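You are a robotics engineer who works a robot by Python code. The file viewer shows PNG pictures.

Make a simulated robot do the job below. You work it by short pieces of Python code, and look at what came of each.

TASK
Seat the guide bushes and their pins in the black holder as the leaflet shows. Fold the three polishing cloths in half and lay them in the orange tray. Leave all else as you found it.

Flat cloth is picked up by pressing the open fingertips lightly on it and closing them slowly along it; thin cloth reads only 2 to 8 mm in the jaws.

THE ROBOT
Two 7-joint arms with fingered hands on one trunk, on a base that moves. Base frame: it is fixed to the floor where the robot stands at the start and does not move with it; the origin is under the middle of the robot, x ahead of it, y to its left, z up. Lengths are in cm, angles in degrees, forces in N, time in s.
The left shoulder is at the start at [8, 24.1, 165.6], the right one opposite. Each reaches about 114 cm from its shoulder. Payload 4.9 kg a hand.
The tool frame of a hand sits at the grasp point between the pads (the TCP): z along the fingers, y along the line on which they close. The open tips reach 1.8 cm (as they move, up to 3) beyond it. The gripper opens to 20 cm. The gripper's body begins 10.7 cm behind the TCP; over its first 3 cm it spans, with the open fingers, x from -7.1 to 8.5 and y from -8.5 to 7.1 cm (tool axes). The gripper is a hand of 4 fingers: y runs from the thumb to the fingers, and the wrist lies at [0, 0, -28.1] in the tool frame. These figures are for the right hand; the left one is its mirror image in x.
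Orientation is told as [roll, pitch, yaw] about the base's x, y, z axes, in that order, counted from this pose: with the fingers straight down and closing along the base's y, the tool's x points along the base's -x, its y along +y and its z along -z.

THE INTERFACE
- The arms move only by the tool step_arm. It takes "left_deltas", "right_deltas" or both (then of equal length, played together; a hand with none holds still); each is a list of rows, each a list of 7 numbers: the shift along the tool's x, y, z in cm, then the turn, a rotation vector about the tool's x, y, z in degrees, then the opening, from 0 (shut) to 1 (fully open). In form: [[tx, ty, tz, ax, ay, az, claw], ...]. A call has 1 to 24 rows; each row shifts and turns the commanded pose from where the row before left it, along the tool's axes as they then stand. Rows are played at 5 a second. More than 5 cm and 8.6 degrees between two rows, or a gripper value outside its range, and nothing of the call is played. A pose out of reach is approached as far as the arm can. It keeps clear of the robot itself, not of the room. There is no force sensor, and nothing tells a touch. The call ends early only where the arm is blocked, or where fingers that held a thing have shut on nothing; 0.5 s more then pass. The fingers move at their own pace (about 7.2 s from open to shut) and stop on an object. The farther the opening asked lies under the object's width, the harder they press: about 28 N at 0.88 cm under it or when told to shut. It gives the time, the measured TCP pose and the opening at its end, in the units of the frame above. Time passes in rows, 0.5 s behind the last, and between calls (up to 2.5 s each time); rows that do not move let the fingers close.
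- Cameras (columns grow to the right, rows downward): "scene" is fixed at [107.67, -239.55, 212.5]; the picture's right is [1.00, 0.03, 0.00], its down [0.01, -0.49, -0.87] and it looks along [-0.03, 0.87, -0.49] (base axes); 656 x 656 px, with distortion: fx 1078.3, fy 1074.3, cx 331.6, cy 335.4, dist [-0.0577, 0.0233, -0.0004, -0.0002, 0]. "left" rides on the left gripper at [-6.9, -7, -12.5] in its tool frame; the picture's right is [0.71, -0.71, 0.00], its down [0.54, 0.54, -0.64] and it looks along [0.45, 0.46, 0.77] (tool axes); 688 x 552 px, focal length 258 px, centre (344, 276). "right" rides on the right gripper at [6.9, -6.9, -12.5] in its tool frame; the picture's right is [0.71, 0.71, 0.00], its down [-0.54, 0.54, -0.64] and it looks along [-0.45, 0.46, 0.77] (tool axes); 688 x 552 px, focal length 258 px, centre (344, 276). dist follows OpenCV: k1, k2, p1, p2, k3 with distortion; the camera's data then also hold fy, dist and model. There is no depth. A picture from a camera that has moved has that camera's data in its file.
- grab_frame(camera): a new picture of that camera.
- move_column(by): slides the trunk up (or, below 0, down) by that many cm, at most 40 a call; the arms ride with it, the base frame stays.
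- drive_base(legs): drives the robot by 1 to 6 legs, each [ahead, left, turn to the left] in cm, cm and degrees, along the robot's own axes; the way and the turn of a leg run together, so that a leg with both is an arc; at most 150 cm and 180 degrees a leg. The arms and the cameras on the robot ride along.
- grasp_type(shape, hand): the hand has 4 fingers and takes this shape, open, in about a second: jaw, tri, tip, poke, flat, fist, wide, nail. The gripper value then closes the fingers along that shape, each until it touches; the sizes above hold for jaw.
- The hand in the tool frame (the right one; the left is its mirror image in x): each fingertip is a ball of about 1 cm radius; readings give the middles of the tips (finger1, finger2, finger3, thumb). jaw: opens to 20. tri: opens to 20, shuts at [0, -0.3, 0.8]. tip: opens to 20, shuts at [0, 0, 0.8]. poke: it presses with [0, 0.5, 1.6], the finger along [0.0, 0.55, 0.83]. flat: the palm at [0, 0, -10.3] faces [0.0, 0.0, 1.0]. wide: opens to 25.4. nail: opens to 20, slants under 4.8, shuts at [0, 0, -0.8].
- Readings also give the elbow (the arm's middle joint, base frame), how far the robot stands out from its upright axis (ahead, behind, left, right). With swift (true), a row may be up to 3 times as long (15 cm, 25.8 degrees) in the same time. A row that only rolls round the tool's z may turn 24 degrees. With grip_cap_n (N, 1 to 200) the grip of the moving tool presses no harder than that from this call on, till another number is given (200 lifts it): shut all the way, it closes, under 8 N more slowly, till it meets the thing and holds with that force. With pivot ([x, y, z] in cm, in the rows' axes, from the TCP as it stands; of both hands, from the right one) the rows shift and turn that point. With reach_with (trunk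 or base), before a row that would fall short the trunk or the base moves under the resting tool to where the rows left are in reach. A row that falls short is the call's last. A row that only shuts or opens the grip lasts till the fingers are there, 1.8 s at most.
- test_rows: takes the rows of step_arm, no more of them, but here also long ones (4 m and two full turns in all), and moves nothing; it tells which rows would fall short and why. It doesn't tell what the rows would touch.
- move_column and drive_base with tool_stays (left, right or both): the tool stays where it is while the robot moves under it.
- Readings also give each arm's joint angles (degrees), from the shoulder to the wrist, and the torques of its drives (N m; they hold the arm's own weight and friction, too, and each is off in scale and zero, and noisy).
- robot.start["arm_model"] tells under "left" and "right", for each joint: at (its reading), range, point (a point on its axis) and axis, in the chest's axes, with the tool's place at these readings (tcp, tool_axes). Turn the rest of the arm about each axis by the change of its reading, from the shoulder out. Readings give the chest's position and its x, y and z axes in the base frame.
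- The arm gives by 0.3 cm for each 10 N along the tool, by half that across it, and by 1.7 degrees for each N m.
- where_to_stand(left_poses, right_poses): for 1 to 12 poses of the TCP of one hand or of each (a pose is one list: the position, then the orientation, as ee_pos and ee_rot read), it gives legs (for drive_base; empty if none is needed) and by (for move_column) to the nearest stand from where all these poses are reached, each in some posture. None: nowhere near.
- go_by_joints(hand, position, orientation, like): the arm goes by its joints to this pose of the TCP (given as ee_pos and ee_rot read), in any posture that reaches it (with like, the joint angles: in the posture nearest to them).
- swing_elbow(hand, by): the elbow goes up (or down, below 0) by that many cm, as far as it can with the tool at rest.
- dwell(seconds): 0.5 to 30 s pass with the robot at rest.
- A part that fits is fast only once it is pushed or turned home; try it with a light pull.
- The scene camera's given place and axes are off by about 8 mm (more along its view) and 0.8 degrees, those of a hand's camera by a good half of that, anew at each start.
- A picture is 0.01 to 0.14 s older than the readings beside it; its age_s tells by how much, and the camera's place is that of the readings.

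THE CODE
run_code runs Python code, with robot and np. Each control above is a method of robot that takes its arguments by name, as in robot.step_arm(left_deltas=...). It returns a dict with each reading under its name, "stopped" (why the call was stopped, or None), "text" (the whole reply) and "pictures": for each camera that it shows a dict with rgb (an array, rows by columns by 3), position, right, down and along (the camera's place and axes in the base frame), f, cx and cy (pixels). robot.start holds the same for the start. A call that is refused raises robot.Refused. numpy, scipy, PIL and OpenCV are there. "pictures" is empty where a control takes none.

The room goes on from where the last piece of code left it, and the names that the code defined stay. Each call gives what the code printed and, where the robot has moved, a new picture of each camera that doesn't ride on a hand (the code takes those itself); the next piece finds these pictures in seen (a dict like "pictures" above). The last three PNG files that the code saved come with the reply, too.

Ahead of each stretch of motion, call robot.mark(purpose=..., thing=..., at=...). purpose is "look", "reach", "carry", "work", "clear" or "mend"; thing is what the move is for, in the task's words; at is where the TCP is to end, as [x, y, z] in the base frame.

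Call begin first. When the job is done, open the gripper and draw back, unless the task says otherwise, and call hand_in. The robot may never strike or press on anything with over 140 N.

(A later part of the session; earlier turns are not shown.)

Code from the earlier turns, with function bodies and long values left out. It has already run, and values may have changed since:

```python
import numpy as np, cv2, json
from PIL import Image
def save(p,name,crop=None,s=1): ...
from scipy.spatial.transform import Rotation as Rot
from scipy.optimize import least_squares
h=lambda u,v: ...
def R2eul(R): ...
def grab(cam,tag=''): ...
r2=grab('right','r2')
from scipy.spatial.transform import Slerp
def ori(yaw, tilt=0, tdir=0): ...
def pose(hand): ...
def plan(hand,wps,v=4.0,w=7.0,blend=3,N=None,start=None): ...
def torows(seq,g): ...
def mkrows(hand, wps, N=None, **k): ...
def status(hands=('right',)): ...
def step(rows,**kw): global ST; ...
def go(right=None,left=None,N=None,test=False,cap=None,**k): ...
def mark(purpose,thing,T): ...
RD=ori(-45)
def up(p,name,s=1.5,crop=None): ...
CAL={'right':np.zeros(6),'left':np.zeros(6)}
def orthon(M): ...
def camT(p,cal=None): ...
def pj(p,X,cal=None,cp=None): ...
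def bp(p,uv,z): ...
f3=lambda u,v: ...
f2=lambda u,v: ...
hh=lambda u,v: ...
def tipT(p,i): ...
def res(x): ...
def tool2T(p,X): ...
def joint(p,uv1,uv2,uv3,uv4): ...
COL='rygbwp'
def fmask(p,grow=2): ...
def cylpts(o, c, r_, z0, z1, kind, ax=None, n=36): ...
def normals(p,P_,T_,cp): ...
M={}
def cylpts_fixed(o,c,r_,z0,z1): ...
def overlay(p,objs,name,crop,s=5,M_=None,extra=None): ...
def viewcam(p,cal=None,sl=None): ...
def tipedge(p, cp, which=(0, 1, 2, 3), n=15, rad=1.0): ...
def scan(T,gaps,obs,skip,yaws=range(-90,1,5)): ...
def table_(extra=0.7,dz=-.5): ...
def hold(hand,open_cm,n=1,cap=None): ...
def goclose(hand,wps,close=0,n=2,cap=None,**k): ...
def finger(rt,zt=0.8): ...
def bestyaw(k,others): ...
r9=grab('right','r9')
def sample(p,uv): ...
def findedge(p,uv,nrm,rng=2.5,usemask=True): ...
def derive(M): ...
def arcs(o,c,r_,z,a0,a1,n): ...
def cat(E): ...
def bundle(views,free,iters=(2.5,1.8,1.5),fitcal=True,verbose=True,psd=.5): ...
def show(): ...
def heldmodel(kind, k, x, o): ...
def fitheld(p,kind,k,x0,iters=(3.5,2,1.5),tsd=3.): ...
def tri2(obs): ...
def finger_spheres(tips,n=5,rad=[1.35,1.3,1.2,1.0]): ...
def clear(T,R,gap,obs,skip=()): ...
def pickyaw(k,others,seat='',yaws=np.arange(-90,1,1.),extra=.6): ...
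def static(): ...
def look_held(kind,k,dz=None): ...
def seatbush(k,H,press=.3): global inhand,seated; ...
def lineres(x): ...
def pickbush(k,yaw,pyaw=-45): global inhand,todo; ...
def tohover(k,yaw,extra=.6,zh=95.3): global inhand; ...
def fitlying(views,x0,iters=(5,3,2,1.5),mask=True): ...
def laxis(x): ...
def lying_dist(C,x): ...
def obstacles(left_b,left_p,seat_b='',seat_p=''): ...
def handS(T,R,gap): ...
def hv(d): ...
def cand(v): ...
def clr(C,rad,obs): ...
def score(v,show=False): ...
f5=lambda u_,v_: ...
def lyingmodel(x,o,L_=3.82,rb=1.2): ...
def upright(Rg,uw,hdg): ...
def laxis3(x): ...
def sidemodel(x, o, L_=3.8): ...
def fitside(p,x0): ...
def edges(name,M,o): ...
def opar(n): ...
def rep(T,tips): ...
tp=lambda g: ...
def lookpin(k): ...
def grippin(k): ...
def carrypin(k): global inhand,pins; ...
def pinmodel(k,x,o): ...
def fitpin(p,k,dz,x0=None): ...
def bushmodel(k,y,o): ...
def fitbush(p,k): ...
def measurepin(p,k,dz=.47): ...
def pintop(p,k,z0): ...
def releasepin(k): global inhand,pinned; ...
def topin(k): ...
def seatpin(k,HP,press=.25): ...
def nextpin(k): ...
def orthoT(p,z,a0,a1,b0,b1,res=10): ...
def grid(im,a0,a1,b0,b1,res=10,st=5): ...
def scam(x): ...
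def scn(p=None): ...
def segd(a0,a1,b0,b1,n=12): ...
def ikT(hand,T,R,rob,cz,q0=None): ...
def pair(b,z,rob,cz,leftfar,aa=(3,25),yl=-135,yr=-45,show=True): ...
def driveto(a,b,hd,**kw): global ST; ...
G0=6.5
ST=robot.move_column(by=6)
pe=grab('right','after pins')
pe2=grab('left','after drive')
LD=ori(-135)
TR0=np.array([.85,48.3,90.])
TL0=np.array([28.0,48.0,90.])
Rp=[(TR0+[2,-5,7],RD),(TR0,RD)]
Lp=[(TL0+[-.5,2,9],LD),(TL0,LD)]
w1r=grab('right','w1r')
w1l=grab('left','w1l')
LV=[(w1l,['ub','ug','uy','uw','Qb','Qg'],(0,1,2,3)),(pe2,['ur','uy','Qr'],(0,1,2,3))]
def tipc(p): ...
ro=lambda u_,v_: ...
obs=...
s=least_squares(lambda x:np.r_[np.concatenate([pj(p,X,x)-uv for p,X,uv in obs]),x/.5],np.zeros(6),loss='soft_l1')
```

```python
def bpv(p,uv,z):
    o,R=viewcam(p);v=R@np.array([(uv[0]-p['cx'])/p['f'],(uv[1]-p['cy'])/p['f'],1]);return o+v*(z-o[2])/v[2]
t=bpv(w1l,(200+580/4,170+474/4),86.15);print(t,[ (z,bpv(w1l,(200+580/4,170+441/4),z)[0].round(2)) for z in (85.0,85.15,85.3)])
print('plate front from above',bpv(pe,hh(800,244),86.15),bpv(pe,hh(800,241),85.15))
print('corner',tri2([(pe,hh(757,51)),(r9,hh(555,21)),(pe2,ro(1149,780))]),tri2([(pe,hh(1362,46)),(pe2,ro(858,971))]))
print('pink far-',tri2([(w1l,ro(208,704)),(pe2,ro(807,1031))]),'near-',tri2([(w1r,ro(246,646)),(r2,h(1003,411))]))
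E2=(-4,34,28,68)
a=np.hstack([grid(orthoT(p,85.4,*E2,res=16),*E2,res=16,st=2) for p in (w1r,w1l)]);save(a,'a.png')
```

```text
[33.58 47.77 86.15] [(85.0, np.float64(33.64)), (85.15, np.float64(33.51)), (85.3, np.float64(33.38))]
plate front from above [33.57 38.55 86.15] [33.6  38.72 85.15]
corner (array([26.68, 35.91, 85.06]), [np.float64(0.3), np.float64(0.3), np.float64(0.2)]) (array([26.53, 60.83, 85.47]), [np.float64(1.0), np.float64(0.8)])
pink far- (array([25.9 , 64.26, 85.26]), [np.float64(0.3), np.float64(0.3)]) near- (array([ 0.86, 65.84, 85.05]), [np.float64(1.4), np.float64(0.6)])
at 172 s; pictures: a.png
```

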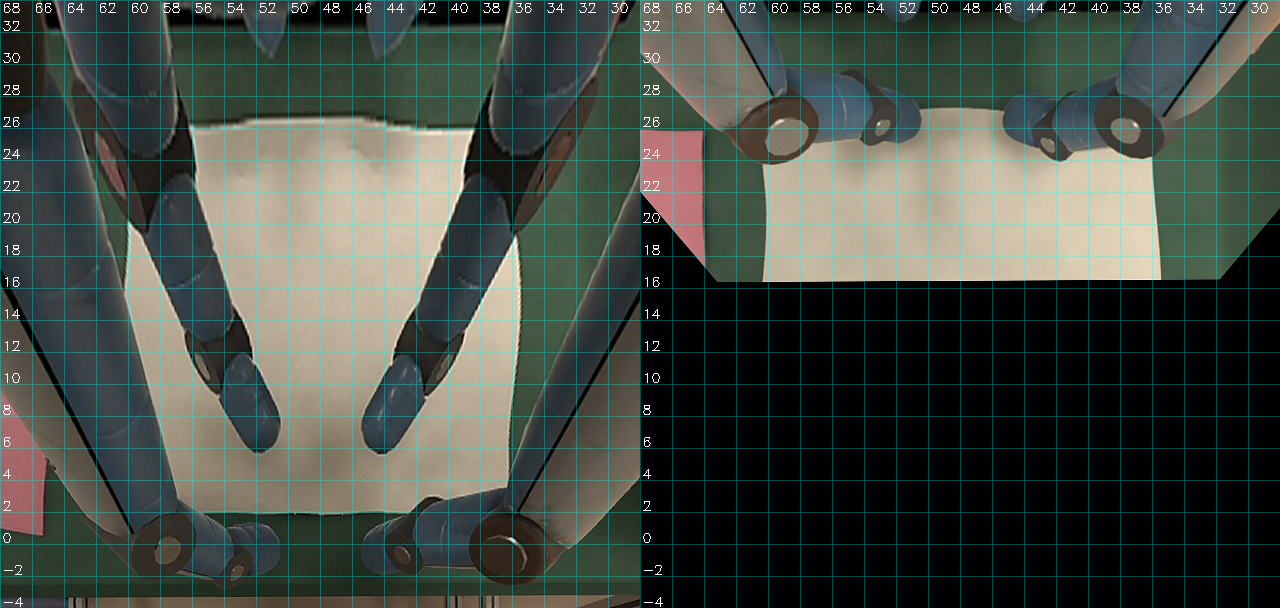

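```python
ZC=86.8
go(right=[((1.0,48.4,88),RD),((1.0,48.4,ZC),RD)],left=[((28.1,48.1,88),LD),((28.1,48.1,ZC),LD)],v=1.2,blend=.3)
print(ST['left_joint torques'],ST['right_joint torques']);print(ST['left_fingertips'],ST['right_fingertips'])
def both(tag='',s=2.2,crop=(150,100,540,400)):
    r_=grab('right',tag);l_=grab('left',tag)
    ims=[np.array(Image.fromarray(p['rgb']).crop(crop).resize((int((crop[2]-crop[0])*s),int((crop[3]-crop[1])*s)),Image.LANCZOS).rotate(180)) for p in (l_,r_)]
    save(np.hstack(ims),'a.png');return l_,r_
w2=both('w2')
```

```text
t=172.9 left T=[28.04 48.12 86.99] eul=[   0.1    0.  -135. ] gap=6.5 q=[43.2, 76.3, -127.0, 107.1, 62.4, -60.7, 53.1] stop=None
t=172.9 right T=[ 1.02 48.4  86.92] eul=[  0.3  -0.1 -45.1] gap=6.47 q=[24.5, 43.3, -118.1, 117.7, 36.8, -92.8, 37.0] stop=None
[-0.5, 26.2, 11.86, 5.5, 0.01, -0.05, -0.27] [1.39, 14.66, 7.97, 9.29, 0.35, -0.13, 0.2]
[[-4.24, 0.0, 0.71], [0.05, 4.2, 0.79], [4.19, 0.02, 0.8], [0.0, -4.2, 0.72]] [[4.22, 0.06, 0.77], [0.05, 4.22, 0.84], [-4.2, 0.07, 0.81], [-0.04, -4.24, 0.78]]
at 173 s; pictures: scene, a.png
```

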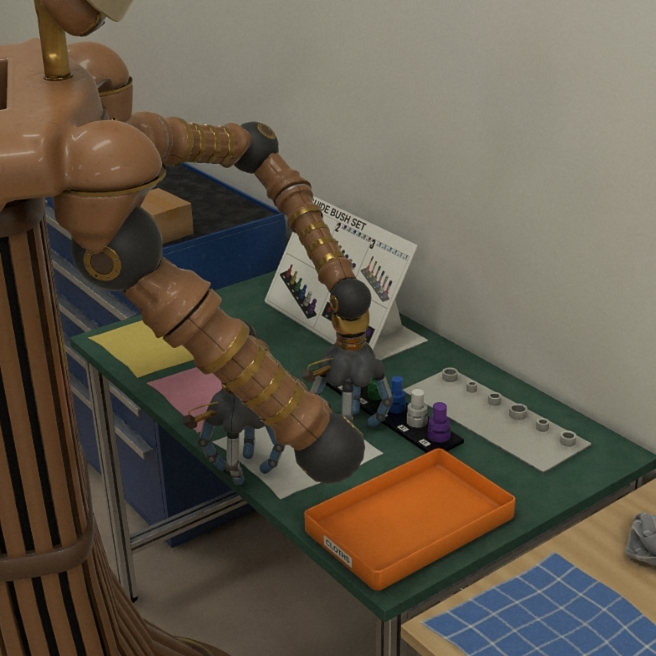

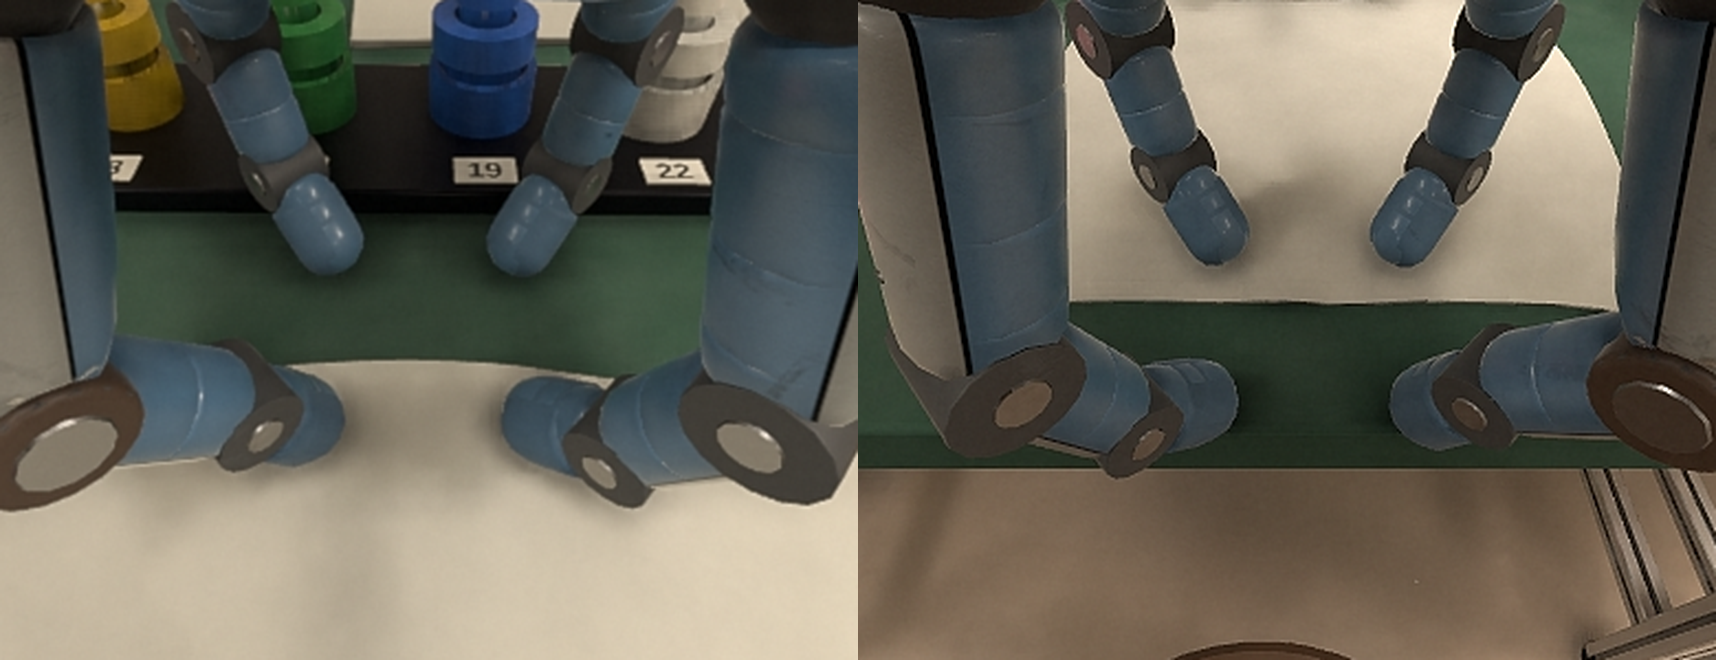

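```python
def rowsW(hand,dW,gaps):
    R=pose(hand)[1];return [[float(x) for x in R.T@np.array(d,float)]+[0,0,0,g/20] for d,g in zip(dW,gaps)]
def pinch(dirv=np.array([1.,0,0]),extra=.1,cap=8):
    gaps=list(np.linspace(G0,0,14)[1:])+[0,0];sh=[(G0/13)/2*.707]*12+[.08,0,0,0]
    dz=[-extra]+[0]*15
    step({'left':rowsW('left',[-dirv*s+[0,0,z] for s,z in zip(sh,dz)],gaps),'right':rowsW('right',[dirv*s+[0,0,z] for s,z in zip(sh,dz)],gaps)},grip_cap_n=cap)
    print(ST['left_fingertips'],ST['right_fingertips'])
mark('work','white polishing cloth',(3.2,48.4,86.8))
pinch();w3=both('w3')
```

```text
t=177.1 left T=[25.99 48.14 86.78] eul=[   0.2    0.2 -135. ] gap=2.34 q=[43.1, 76.0, -128.1, 109.5, 60.2, -61.2, 56.4] stop=None
t=177.1 right T=[ 3.16 48.48 87.2 ] eul=[  0.1   0.3 -45. ] gap=0.0 q=[23.1, 43.6, -114.9, 115.6, 38.7, -92.7, 34.8] stop=None
[[-1.16, 0.0, 0.32], [0.0, 1.18, 0.33], [1.09, 0.05, 0.34], [-0.03, -1.5, 0.35]] [[0.69, 0.27, 1.24], [-0.09, 1.31, 0.61], [-0.97, 0.13, 0.89], [0.08, -1.03, 1.1]]
at 177 s; pictures: scene, a.png
```

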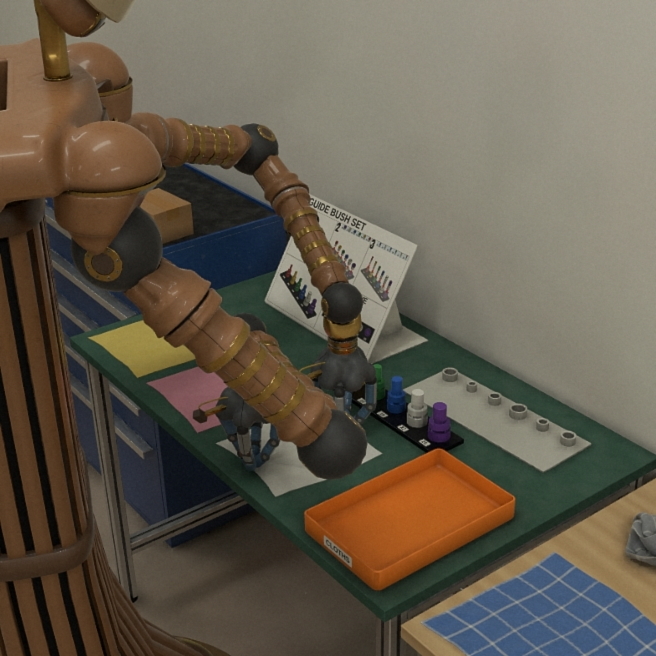

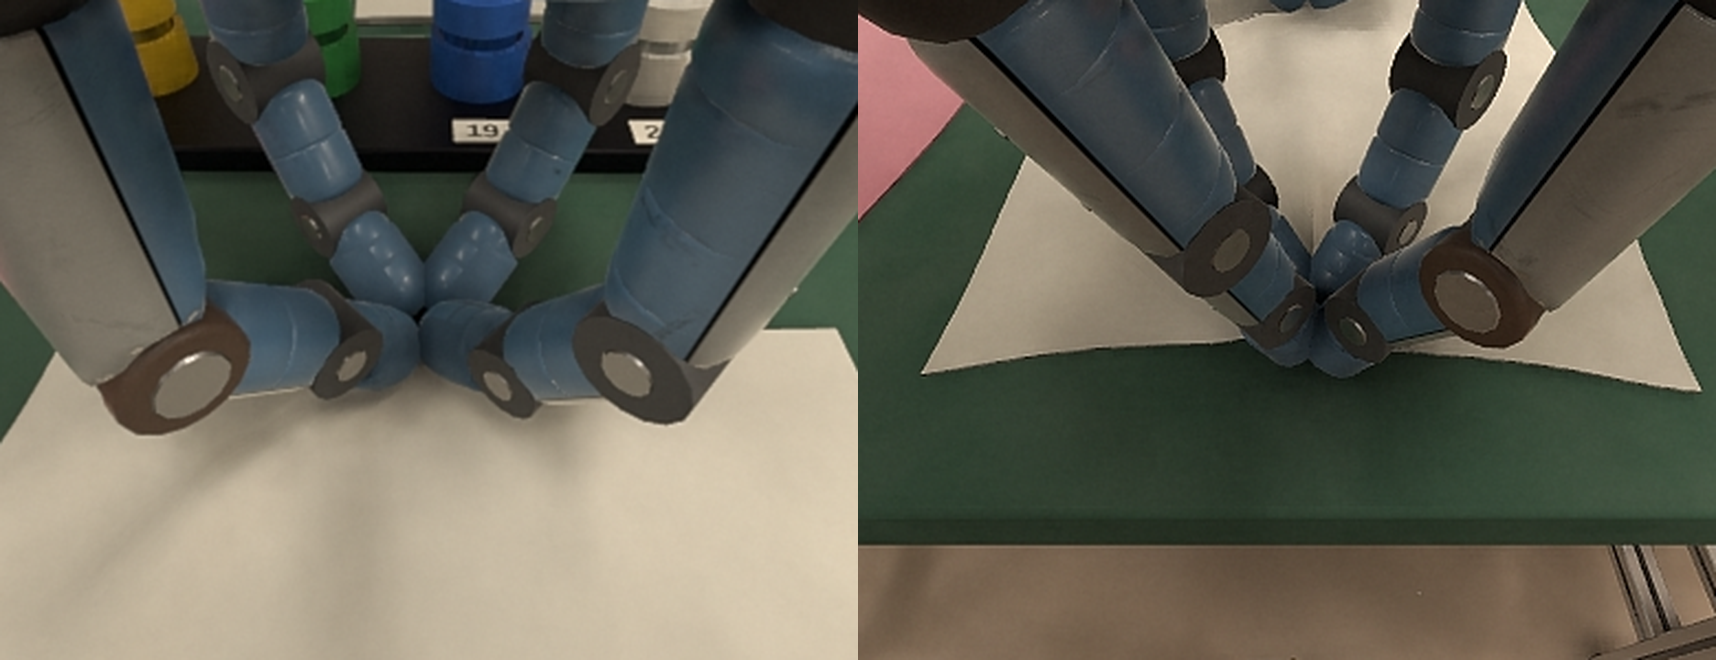

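```python
l_,r_=w3;r_=grab('right');l_=grab('left')
a=np.hstack([grid(orthoT(p,85.3,*E2,res=16),*E2,res=16,st=2) for p in (r_,l_)]);save(a,'a.png')
up(r_,'b.png',7,(260,190,420,340));up(l_,'c.png',7,(260,150,420,300))
print(robot.grab_frame(camera='left')['text'])
```

```text
taken
at 177 s; pictures: a.png, b.png, c.png
```

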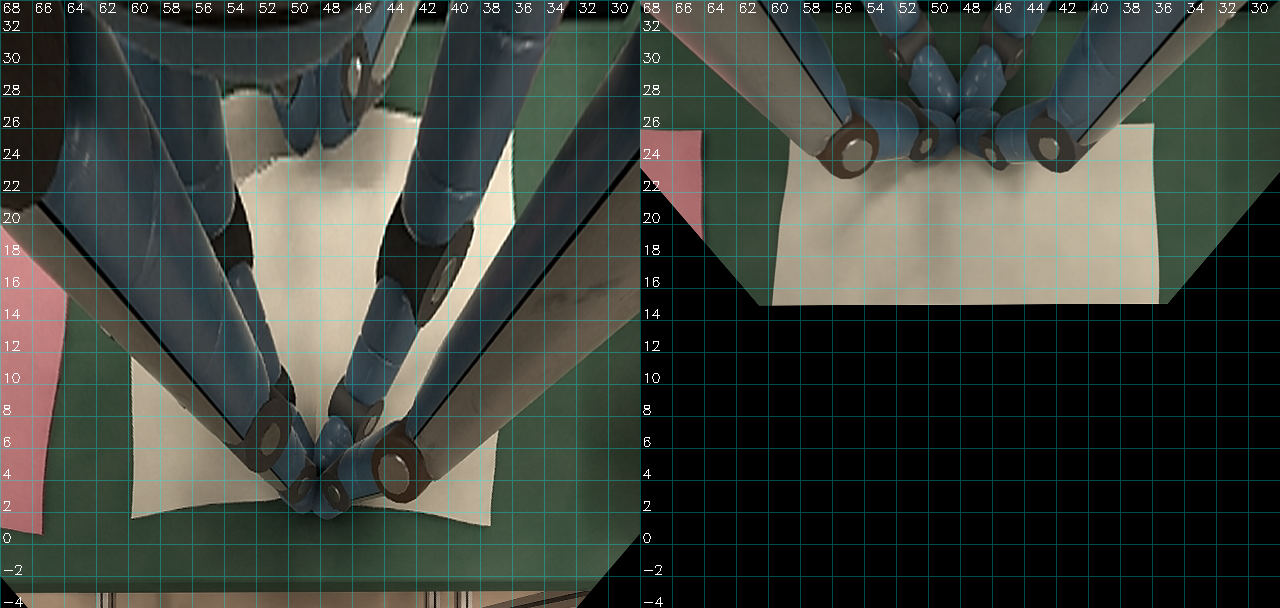

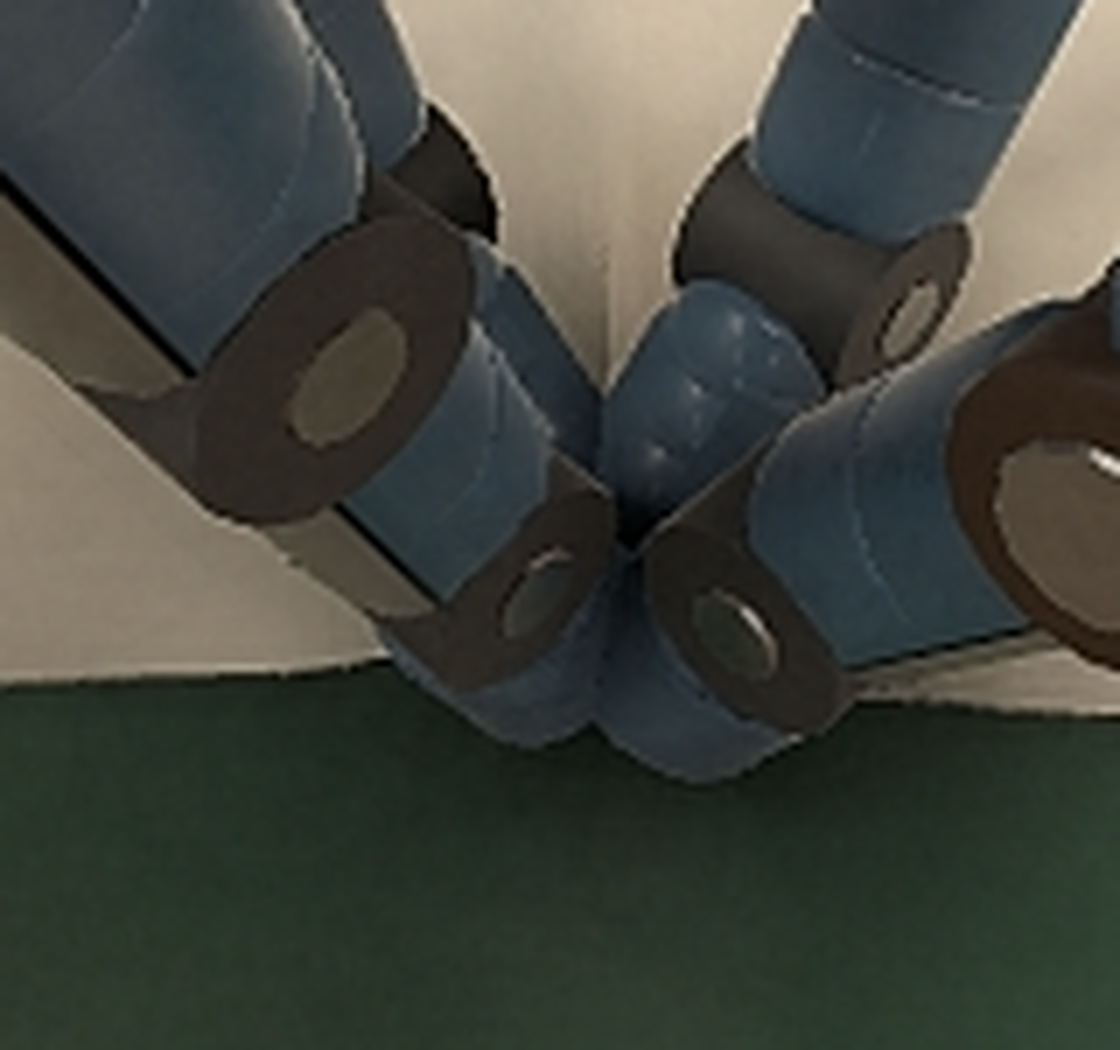

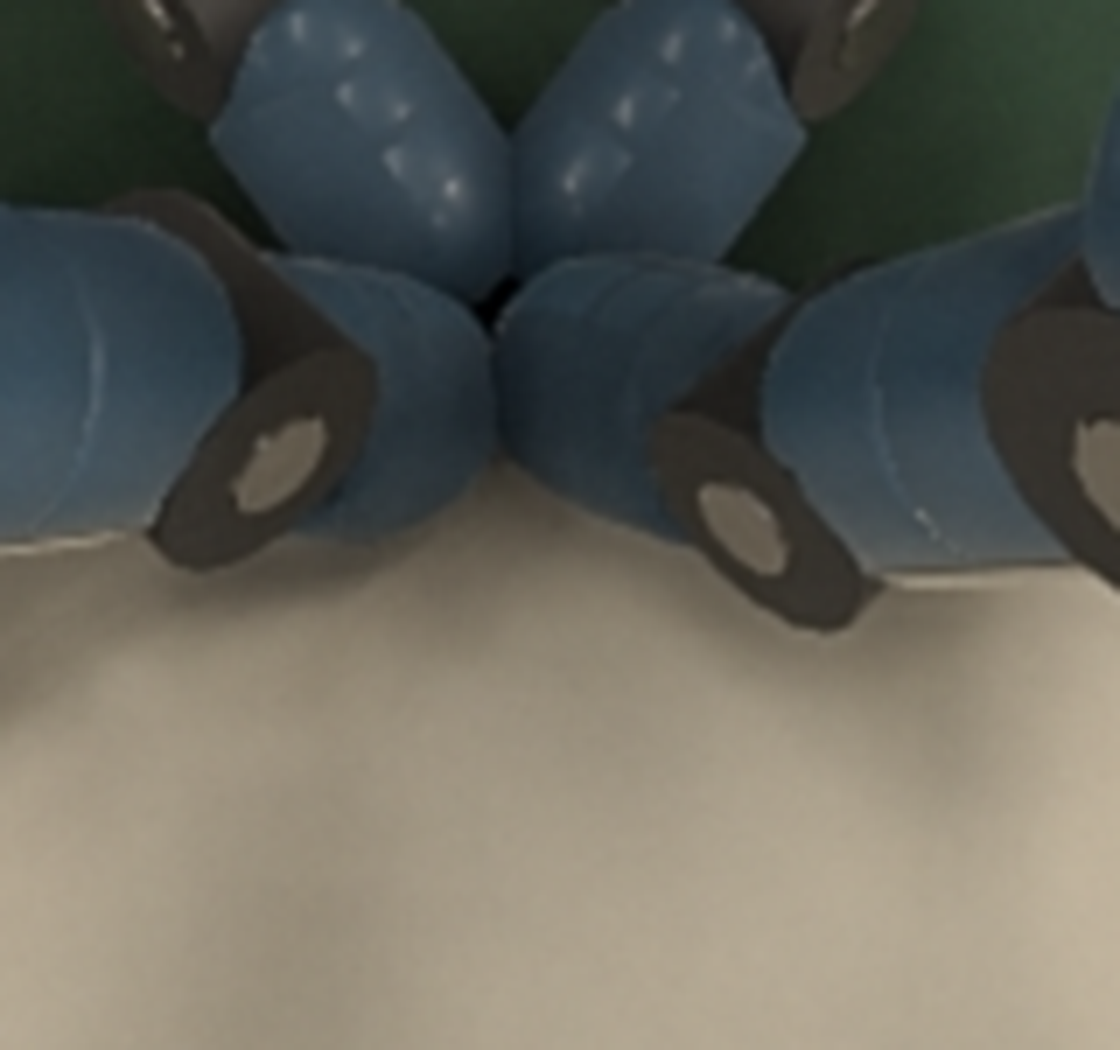

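```python
mark('work','white polishing cloth',(3.2,48.4,102))
step({hd:rowsW(hd,[[0,0,.6],[0,0,1],[0,0,1],[0,0,.8]],[0]*4) for hd in ('left','right')})
print(ST['left_fingertips'],ST['right_fingertips'])
w4=both('w4')
save(grab('scene'),'s.png',(180,340,420,520),5)
```

```text
t=178.4 left T=[25.98 48.16 90.15] eul=[   0.2    0.2 -135. ] gap=0.38 q=[44.1, 78.4, -125.9, 113.1, 62.0, -63.4, 56.9] stop=stopped in row 4 (left hand): the held thing left the tool; the commanded pose is now the measured one
t=178.4 right T=[ 3.22 48.51 90.1 ] eul=[  0.2   0.  -45.1] gap=0.0 q=[22.4, 44.7, -112.9, 118.9, 40.3, -95.7, 36.3] stop=stopped in row 4 (left hand): the held thing left the tool; the commanded pose is now the measured one
  ! stopped in row 4 (left hand): the held thing left the tool; the commanded pose is now the measured one
[[-1.34, 0.01, 0.93], [0.02, 1.33, 0.91], [1.31, 0.01, 0.9], [-0.02, -1.24, 0.93]] [[0.78, 0.14, 0.97], [-0.15, 1.44, 0.66], [-0.91, 0.18, 0.86], [-0.08, -1.02, 1.0]]
at 178 s; pictures: scene, a.png, s.png
```

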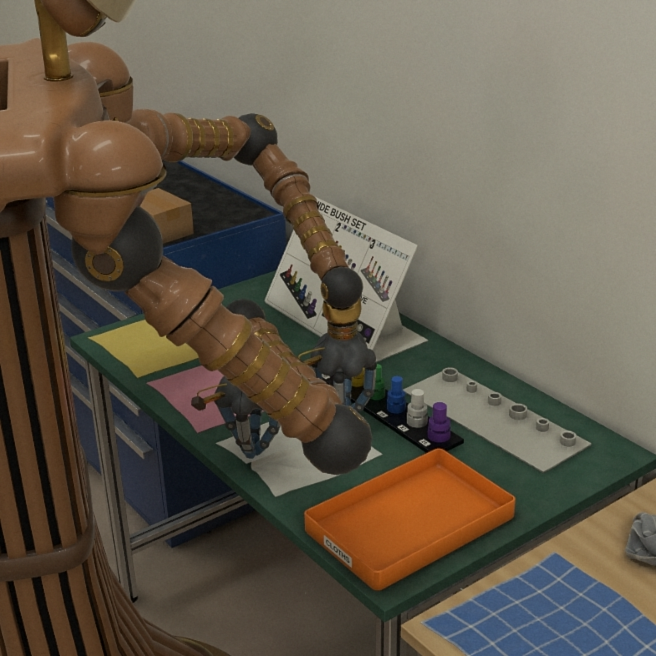

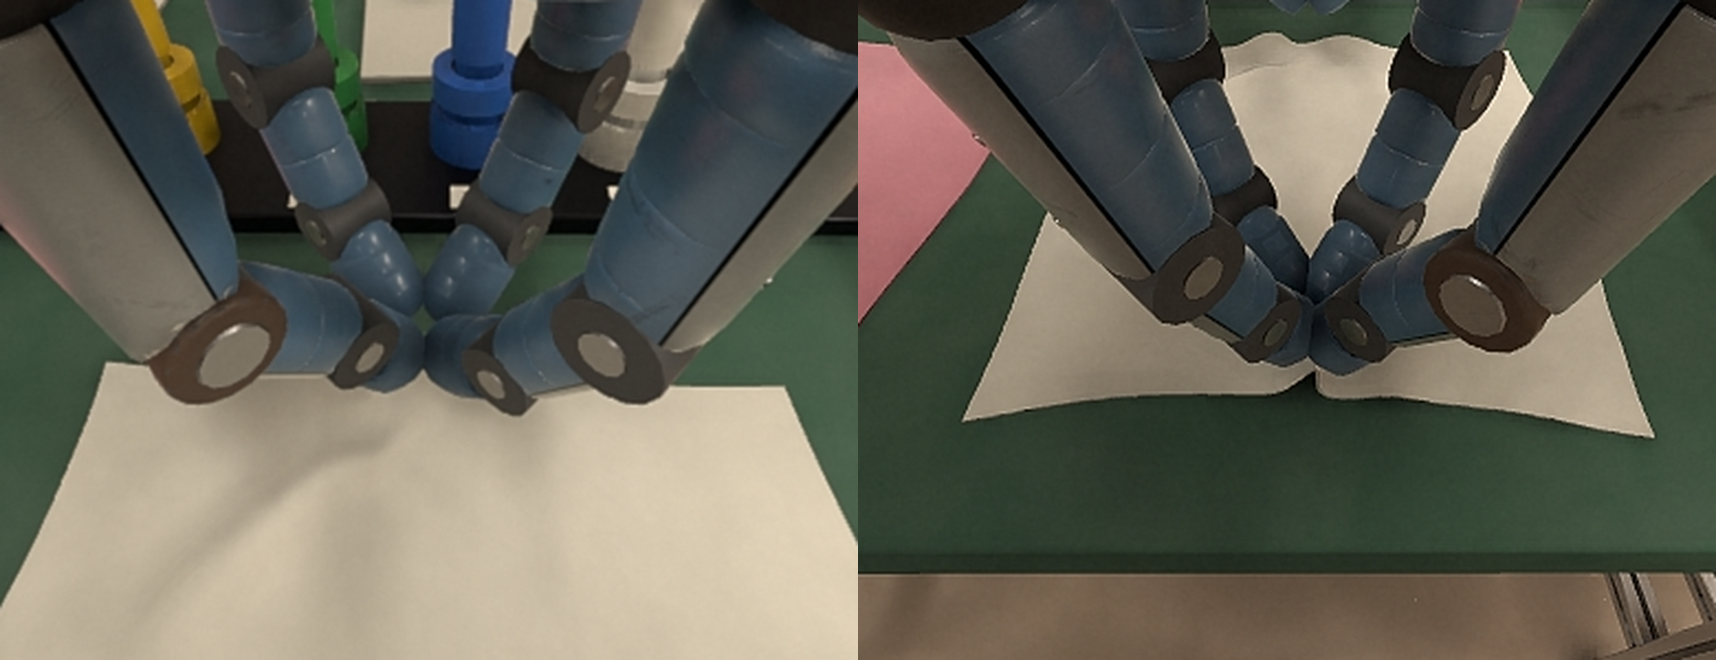

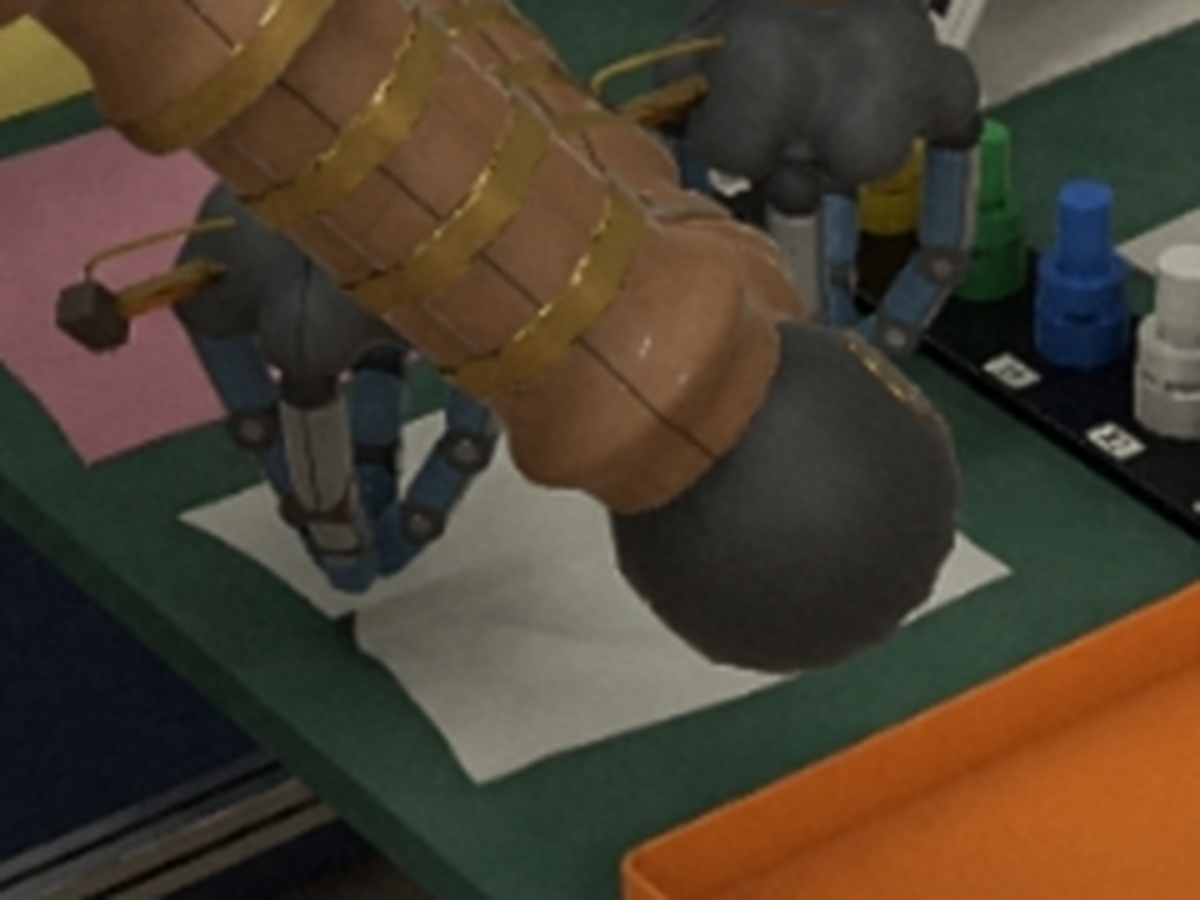

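```python
def pinchpose(hand,P,e,gap,tilt=6):
    hd=np.degrees(np.arctan2(e[1],e[0]))      # heading of the inner direction
    yaw=(hd-45) if hand=='right' else (hd-180-225)
    R=ori(yaw,tilt,hd+180);et=ori(yaw).T@np.array(e);r_=gap/2+1
    return np.array(P)-R@(et*r_*.7071+[0,0,.8]),R,et
G0=8.0;eR=np.array([1.,0,0]);eL=-eR
PR_=np.array([4.6,48.5,86.05]);PL_=np.array([24.3,47.7,86.05])
TR,RR,etR=pinchpose('right',PR_,eR,G0);TL,RL,etL=pinchpose('left',PL_,eL,G0)
print(TR,R2eul(RR),etR,TL,R2eul(RL),etL)
print(handS(TR,RR,G0)[0][20::21],handS(TL,RL,G0)[0][20::21],clear(TL,RL,G0,obstacles('','',COL,COL)))
Rp=[(TR+[0,0,3.2],RR,G0)];Lp=[(TL+[-1.5,0,4.5],Slerp([0,1],Rot.from_matrix([pose('left')[1],RL]))(.7).as_matrix(),G0),(TL+[0,0,3.2],RL,G0)]
seq,_=plan('left',Lp,w=7,blend=1);print([clear(T_,R_,min(G0,.6*i+1),obstacles('','',COL,COL))[0] for i,(T_,R_) in enumerate(seq)])
go(right=Rp,left=Lp,test=True,blend=1,N=14)
```

```text
[ 1.17 48.5  87.22] [ -4.25   4.24 -45.16] [-0.71  0.71  0.  ] [27.73 47.7  87.22] [ -4.25   4.24 134.84] [-0.71  0.71  0.  ]
[[-2.43 52.04 86.79]
 [ 4.6  52.04 86.05]
 [ 4.6  44.96 86.05]
 [-2.43 44.96 86.79]] [[31.33 44.16 86.79]
 [24.3  44.16 86.05]
 [24.3  51.24 86.05]
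 [31.33 51.24 86.79]] (3.04, 'Dg')
[6.67, 6.24, 5.72, 5.33, 5.12, 4.96, 4.39, 3.92, 3.64, 3.52, 3.56, 3.66, 3.91, 4.09, 3.64]
14 rows every row is in reach
left fingertips at the last pose, as now bent (base frame): [[103.3, -48.6, 89.4], [104.5, -50.1, 89.4], [106.0, -49.0, 89.6], [104.7, -47.6, 89.6]]
right fingertips at the last pose, as now bent (base frame): [[82.4, -64.5, 89.4], [83.5, -63.4, 89.7], [84.1, -64.8, 89.4], [83.1, -65.8, 89.5]]
at 178 s; pictures: scene
```

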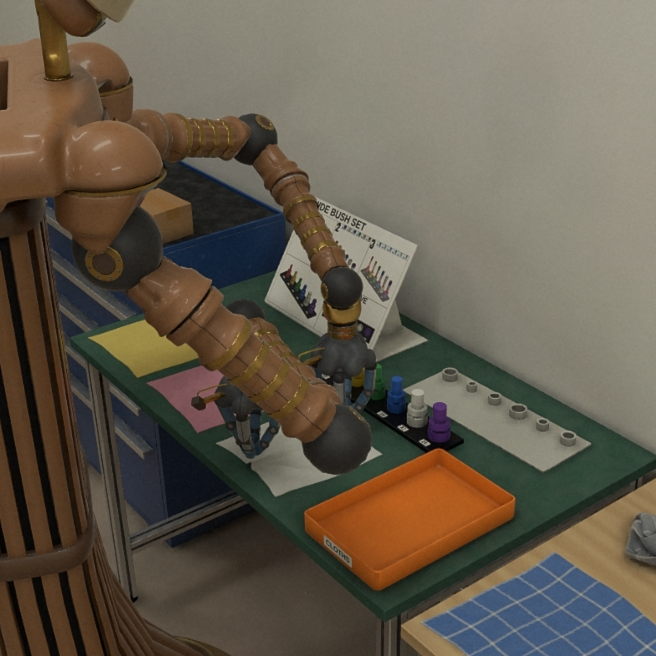

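```python
print(status())
print(TR,TL,etR,etL,Rp,Lp,G0)
```

```text
t=178.4 right T=[ 3.22 48.51 90.1 ] eul=[  0.2   0.  -45.1] gap=0.0 q=[22.4, 44.7, -112.9, 118.9, 40.3, -95.7, 36.3] stop=stopped in row 4 (left hand): the held thing left the tool; the commanded pose is now the measured one
  ! stopped in row 4 (left hand): the held thing left the tool; the commanded pose is now the measured one
None
[ 1.17 48.5  87.22] [27.73 47.7  87.22] [-0.71  0.71  0.  ] [-0.71  0.71  0.  ] [(array([ 1.17, 48.5 , 90.42]), array([[-0.7 ,  0.7 , -0.1 ],
       [ 0.71,  0.71,  0.  ],
       [ 0.07, -0.07, -0.99]]), 8.0)] [(array([26.23, 47.7 , 91.72]), array([[ 0.95, -0.31,  0.08],
       [-0.31, -0.95,  0.02],
       [ 0.07, -0.04, -1.  ]]), 8.0), (array([27.73, 47.7 , 90.42]), array([[ 0.7 , -0.7 ,  0.1 ],
       [-0.71, -0.71,  0.  ],
       [ 0.07, -0.07, -0.99]]), 8.0)] 8.0
at 178 s; pictures: none, as the robot has not moved
```

```python
p=scn();save(p,'s.png',None,1.5) if False else None
Image.fromarray(p['rgb']).resize((984,984),Image.LANCZOS).save('s.png')
l_,r_=both('pre2')
print(ST['text'])
```

```text
time: 178.4
left_ee_pos: [102.85, -49.54, 90.15]
left_ee_rot: [0.2, 0.2, -96.5]
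left_finger_gap: 0.38
left_shape: jaw
left_fingertips: [[-1.34, 0.01, 0.93], [0.02, 1.33, 0.91], [1.31, 0.01, 0.9], [-0.02, -1.24, 0.93]]
left_joint angles: [44.1, 78.4, -125.9, 113.1, 62.0, -63.4, 56.9]
left_joint torques: [-1.15, 26.3, 13.04, 6.61, 0.01, -0.01, -0.28]
left_elbow: [82.8, -19.4, 138.69]
right_ee_pos: [84.82, -63.43, 90.1]
right_ee_rot: [0.2, 0.0, -6.6]
right_finger_gap: 0.0
right_shape: jaw
right_fingertips: [[0.78, 0.14, 0.97], [-0.15, 1.44, 0.66], [-0.91, 0.18, 0.86], [-0.08, -1.02, 1.0]]
right_joint angles: [22.4, 44.7, -112.9, 118.9, 40.3, -95.7, 36.3]
right_joint torques: [1.53, 14.84, 9.07, 8.67, 0.2, -0.02, 0.06]
right_elbow: [102.6, -101.1, 117.2]
left joints allow a turn about the tool's z of: [240.0, -180.0]
right joints allow a turn about the tool's z of: [170.0, -250.0]
trunk travel left (down, up): [-51.9, 32.1]
robot x, y, heading: [57.9, -80.77, 16.7]
stands out: [59.0, 30.0, 60.0, 39.0]
chest position: [58.11, -80.48, 150.08]
chest axes: [[0.9595, 0.2816, -0.0038], [-0.2816, 0.9595, -0.0012], [0.0033, 0.0022, 1.0]]
stopped in row 4 (left hand): the held thing left the tool; the commanded pose is now the measured one
at 178 s; pictures: s.png, a.png
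```

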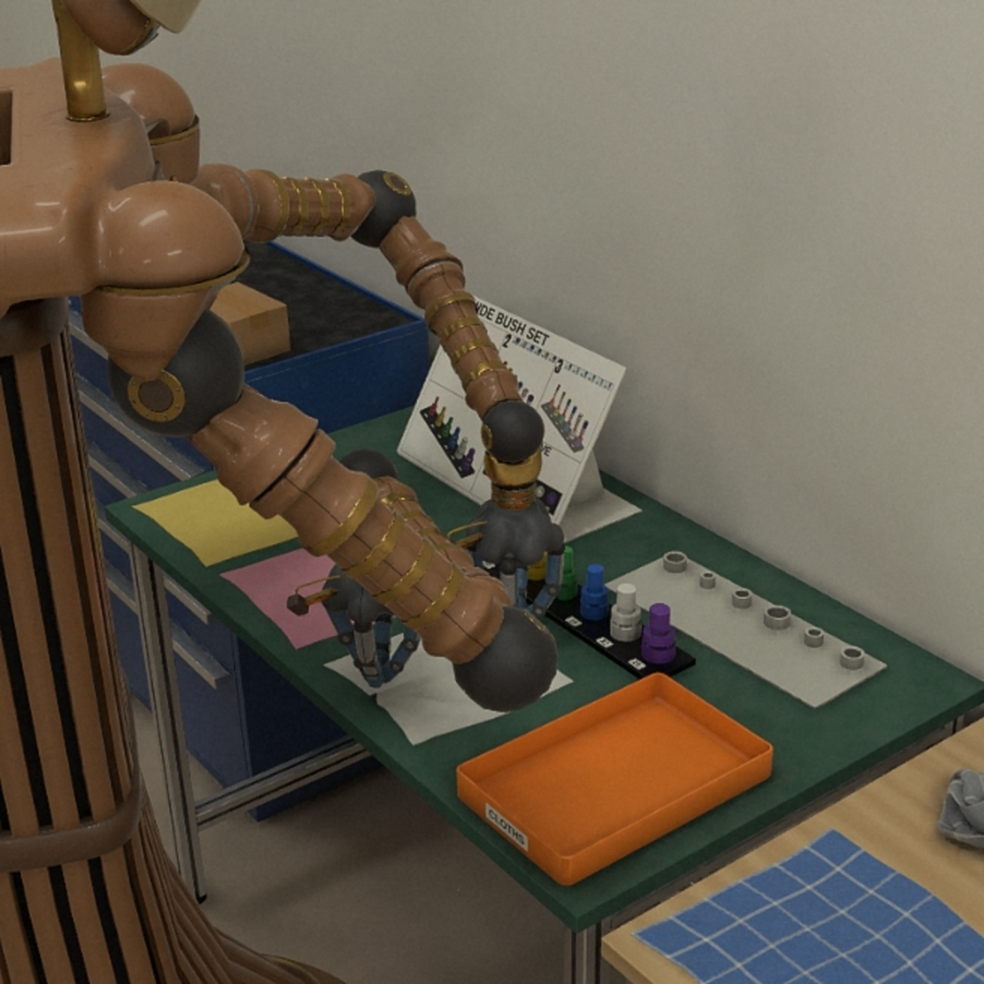

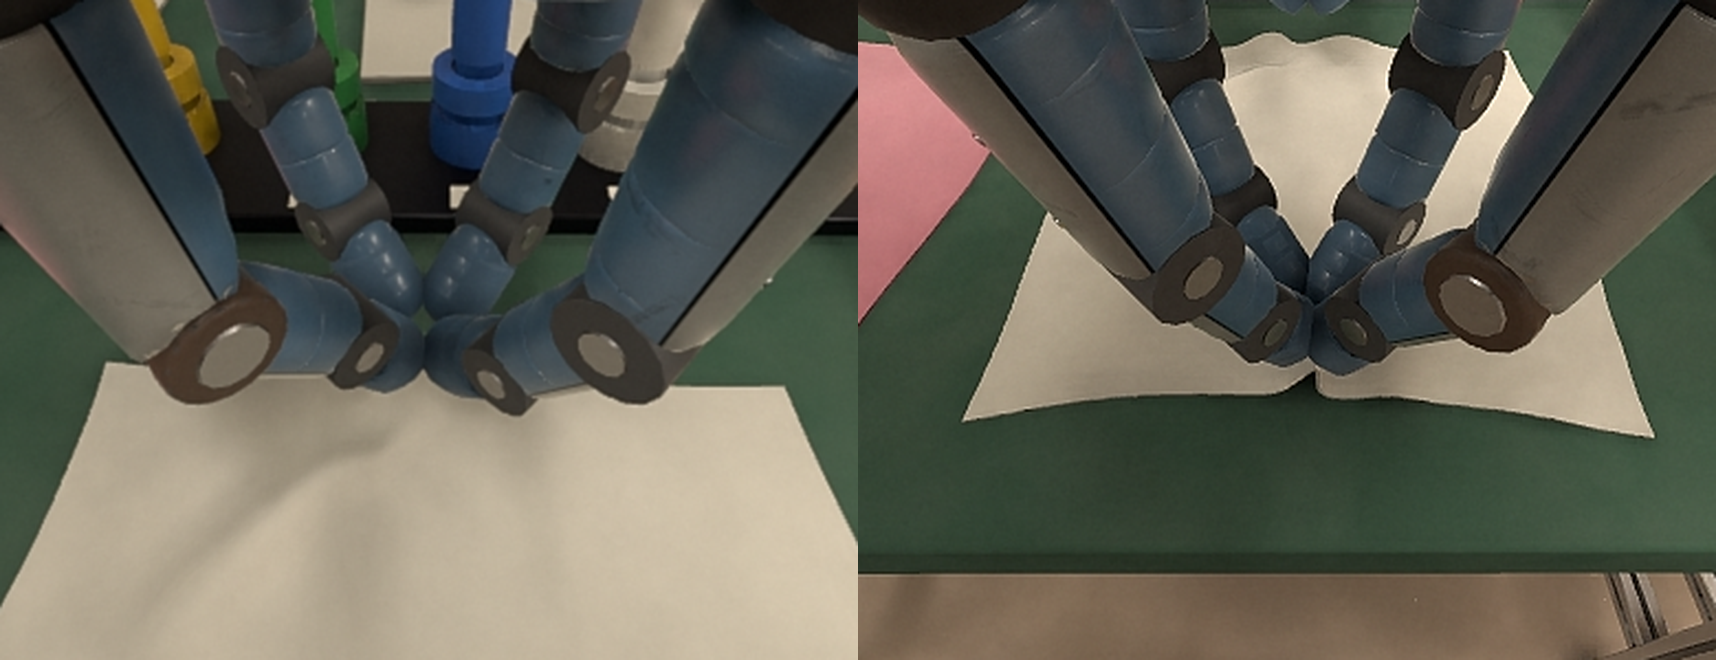

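```python
mark('mend','white polishing cloth',TR)
go(right=Rp,left=Lp,blend=1,N=14)
l_,r_=both('hover2')
print(ST['left_fingertips'],ST['right_fingertips'])
def tipsT(hand):
    T,R=pose(hand);return np.array([T+R@np.array(t) for t in ST[hand+'_fingertips']])
print(tipsT('left'),tipsT('right'))
im=np.hstack([grid(orthoT(p,85.25,-3,33,32,64,18),-3,33,32,64,18) for p in (l_,r_)]);save(im,'b.png')
```

```text
t=181.9 left T=[27.79 47.66 90.36] eul=[ -4.1   4.3 134.8] gap=8.01 q=[37.5, 85.5, -132.2, 114.0, 58.0, -56.6, -22.5] stop=None
t=181.9 right T=[ 1.2  48.52 90.39] eul=[ -4.    4.4 -45.2] gap=8.03 q=[22.6, 43.6, -111.3, 117.9, 46.0, -97.6, 35.0] stop=None
[[-4.96, 0.02, 0.79], [0.01, 4.93, 0.78], [5.02, -0.01, 0.81], [0.02, -4.97, 0.78]] [[4.92, 0.0, 0.81], [0.04, 4.96, 0.79], [-5.03, -0.06, 0.82], [-0.02, -5.05, 0.8]]
[[24.37 51.15 89.2 ]
 [24.41 44.17 89.23]
 [31.41 44.11 89.93]
 [31.38 51.16 89.94]] [[-2.34 52.01 89.96]
 [ 4.58 52.06 89.26]
 [ 4.6  44.93 89.19]
 [-2.43 44.94 89.94]]
at 182 s; pictures: scene, a.png, b.png
```

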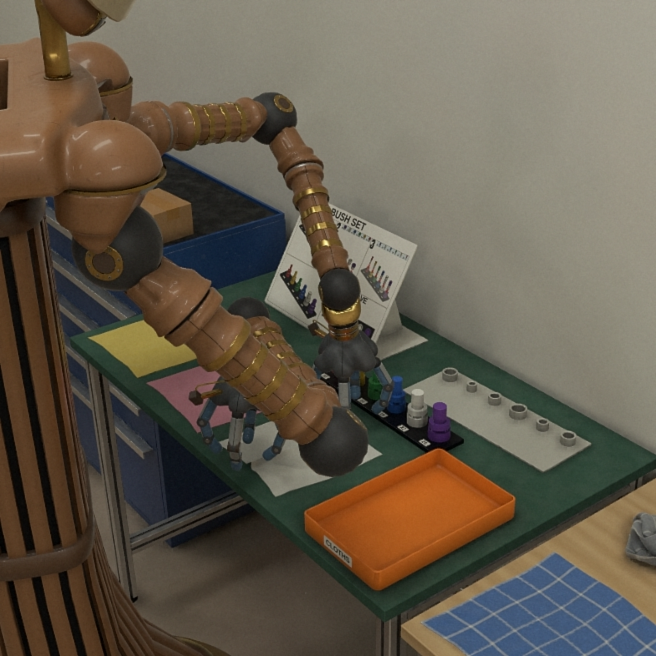

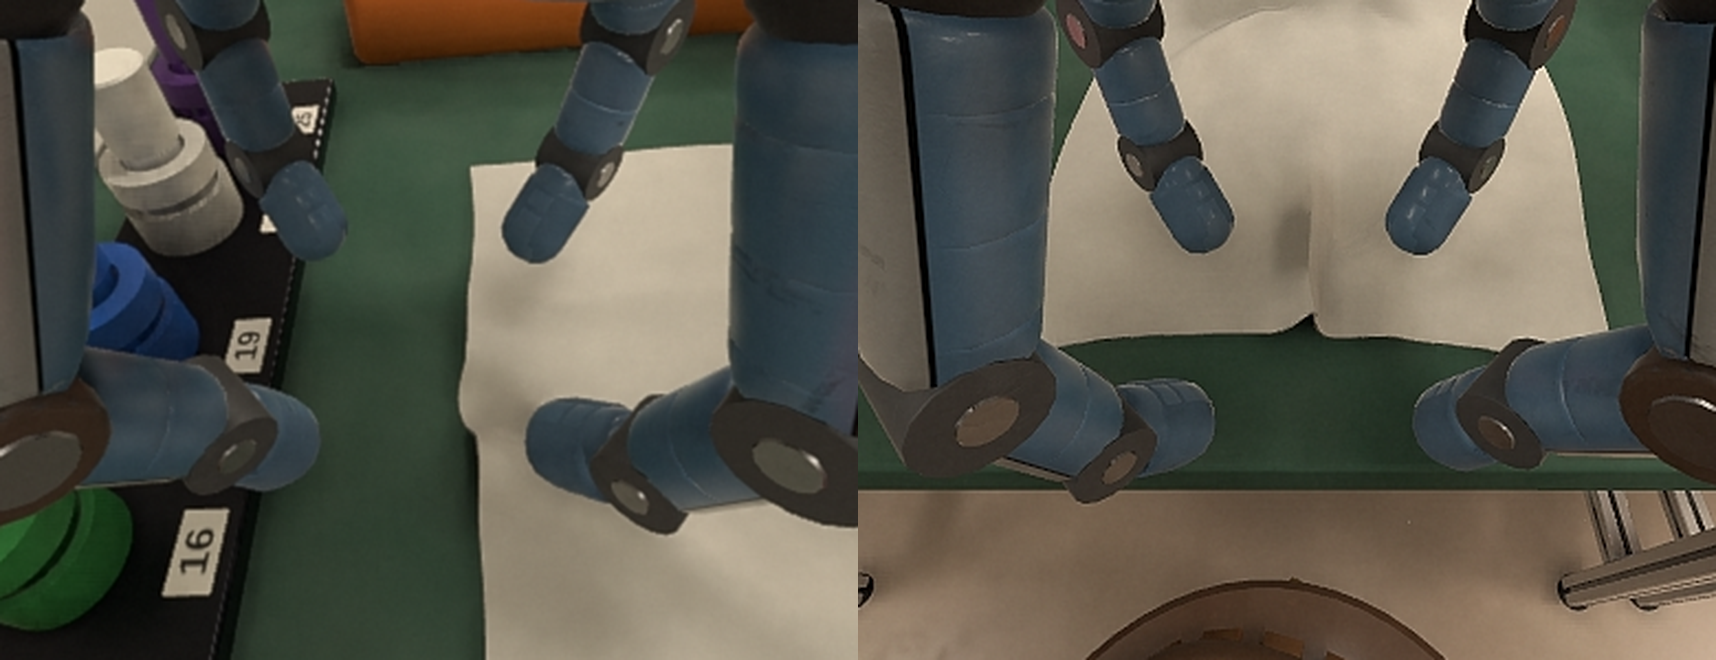

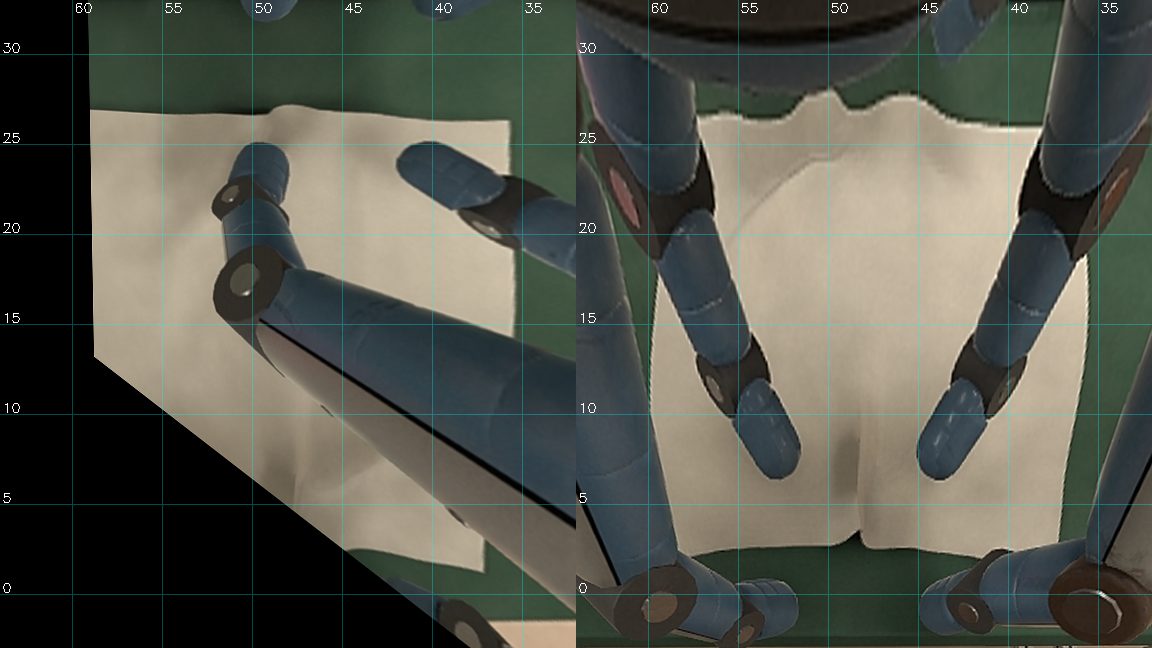

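```python
print(clear(TL,RL,8.0,obstacles('','',COL,COL)))
```

```text
(3.04, 'Dg')
at 182 s; pictures: none, as the robot has not moved
```

```python
mark('reach','white polishing cloth',TR)
go(right=[(TR,RR)],left=[(TL,RL)],v=1.2)
print(tipsT('left'),tipsT('right'))
print(ST['left_joint torques'],ST['right_joint torques'])
l_,r_=both('down2')
```

```text
t=183.1 left T=[27.69 47.69 87.33] eul=[ -4.4   4.1 134.9] gap=8.03 q=[36.7, 82.4, -133.7, 110.8, 55.9, -55.9, -22.6] stop=None
t=183.1 right T=[ 1.18 48.51 87.29] eul=[ -4.5   3.9 -45.2] gap=8.03 q=[22.6, 42.6, -113.4, 114.3, 44.1, -94.9, 33.7] stop=None
[[24.29 51.16 86.17]
 [24.31 44.2  86.18]
 [31.31 44.15 86.88]
 [31.27 51.2  86.94]] [[-2.37 51.99 86.82]
 [ 4.56 52.04 86.12]
 [ 4.59 44.91 86.14]
 [-2.45 44.93 86.89]]
[0.09, 27.1, 11.11, 4.28, -0.15, -0.38, -0.21] [2.9, 15.29, 7.93, 8.75, 0.44, -0.39, 0.08]
at 183 s; pictures: scene, a.png
```

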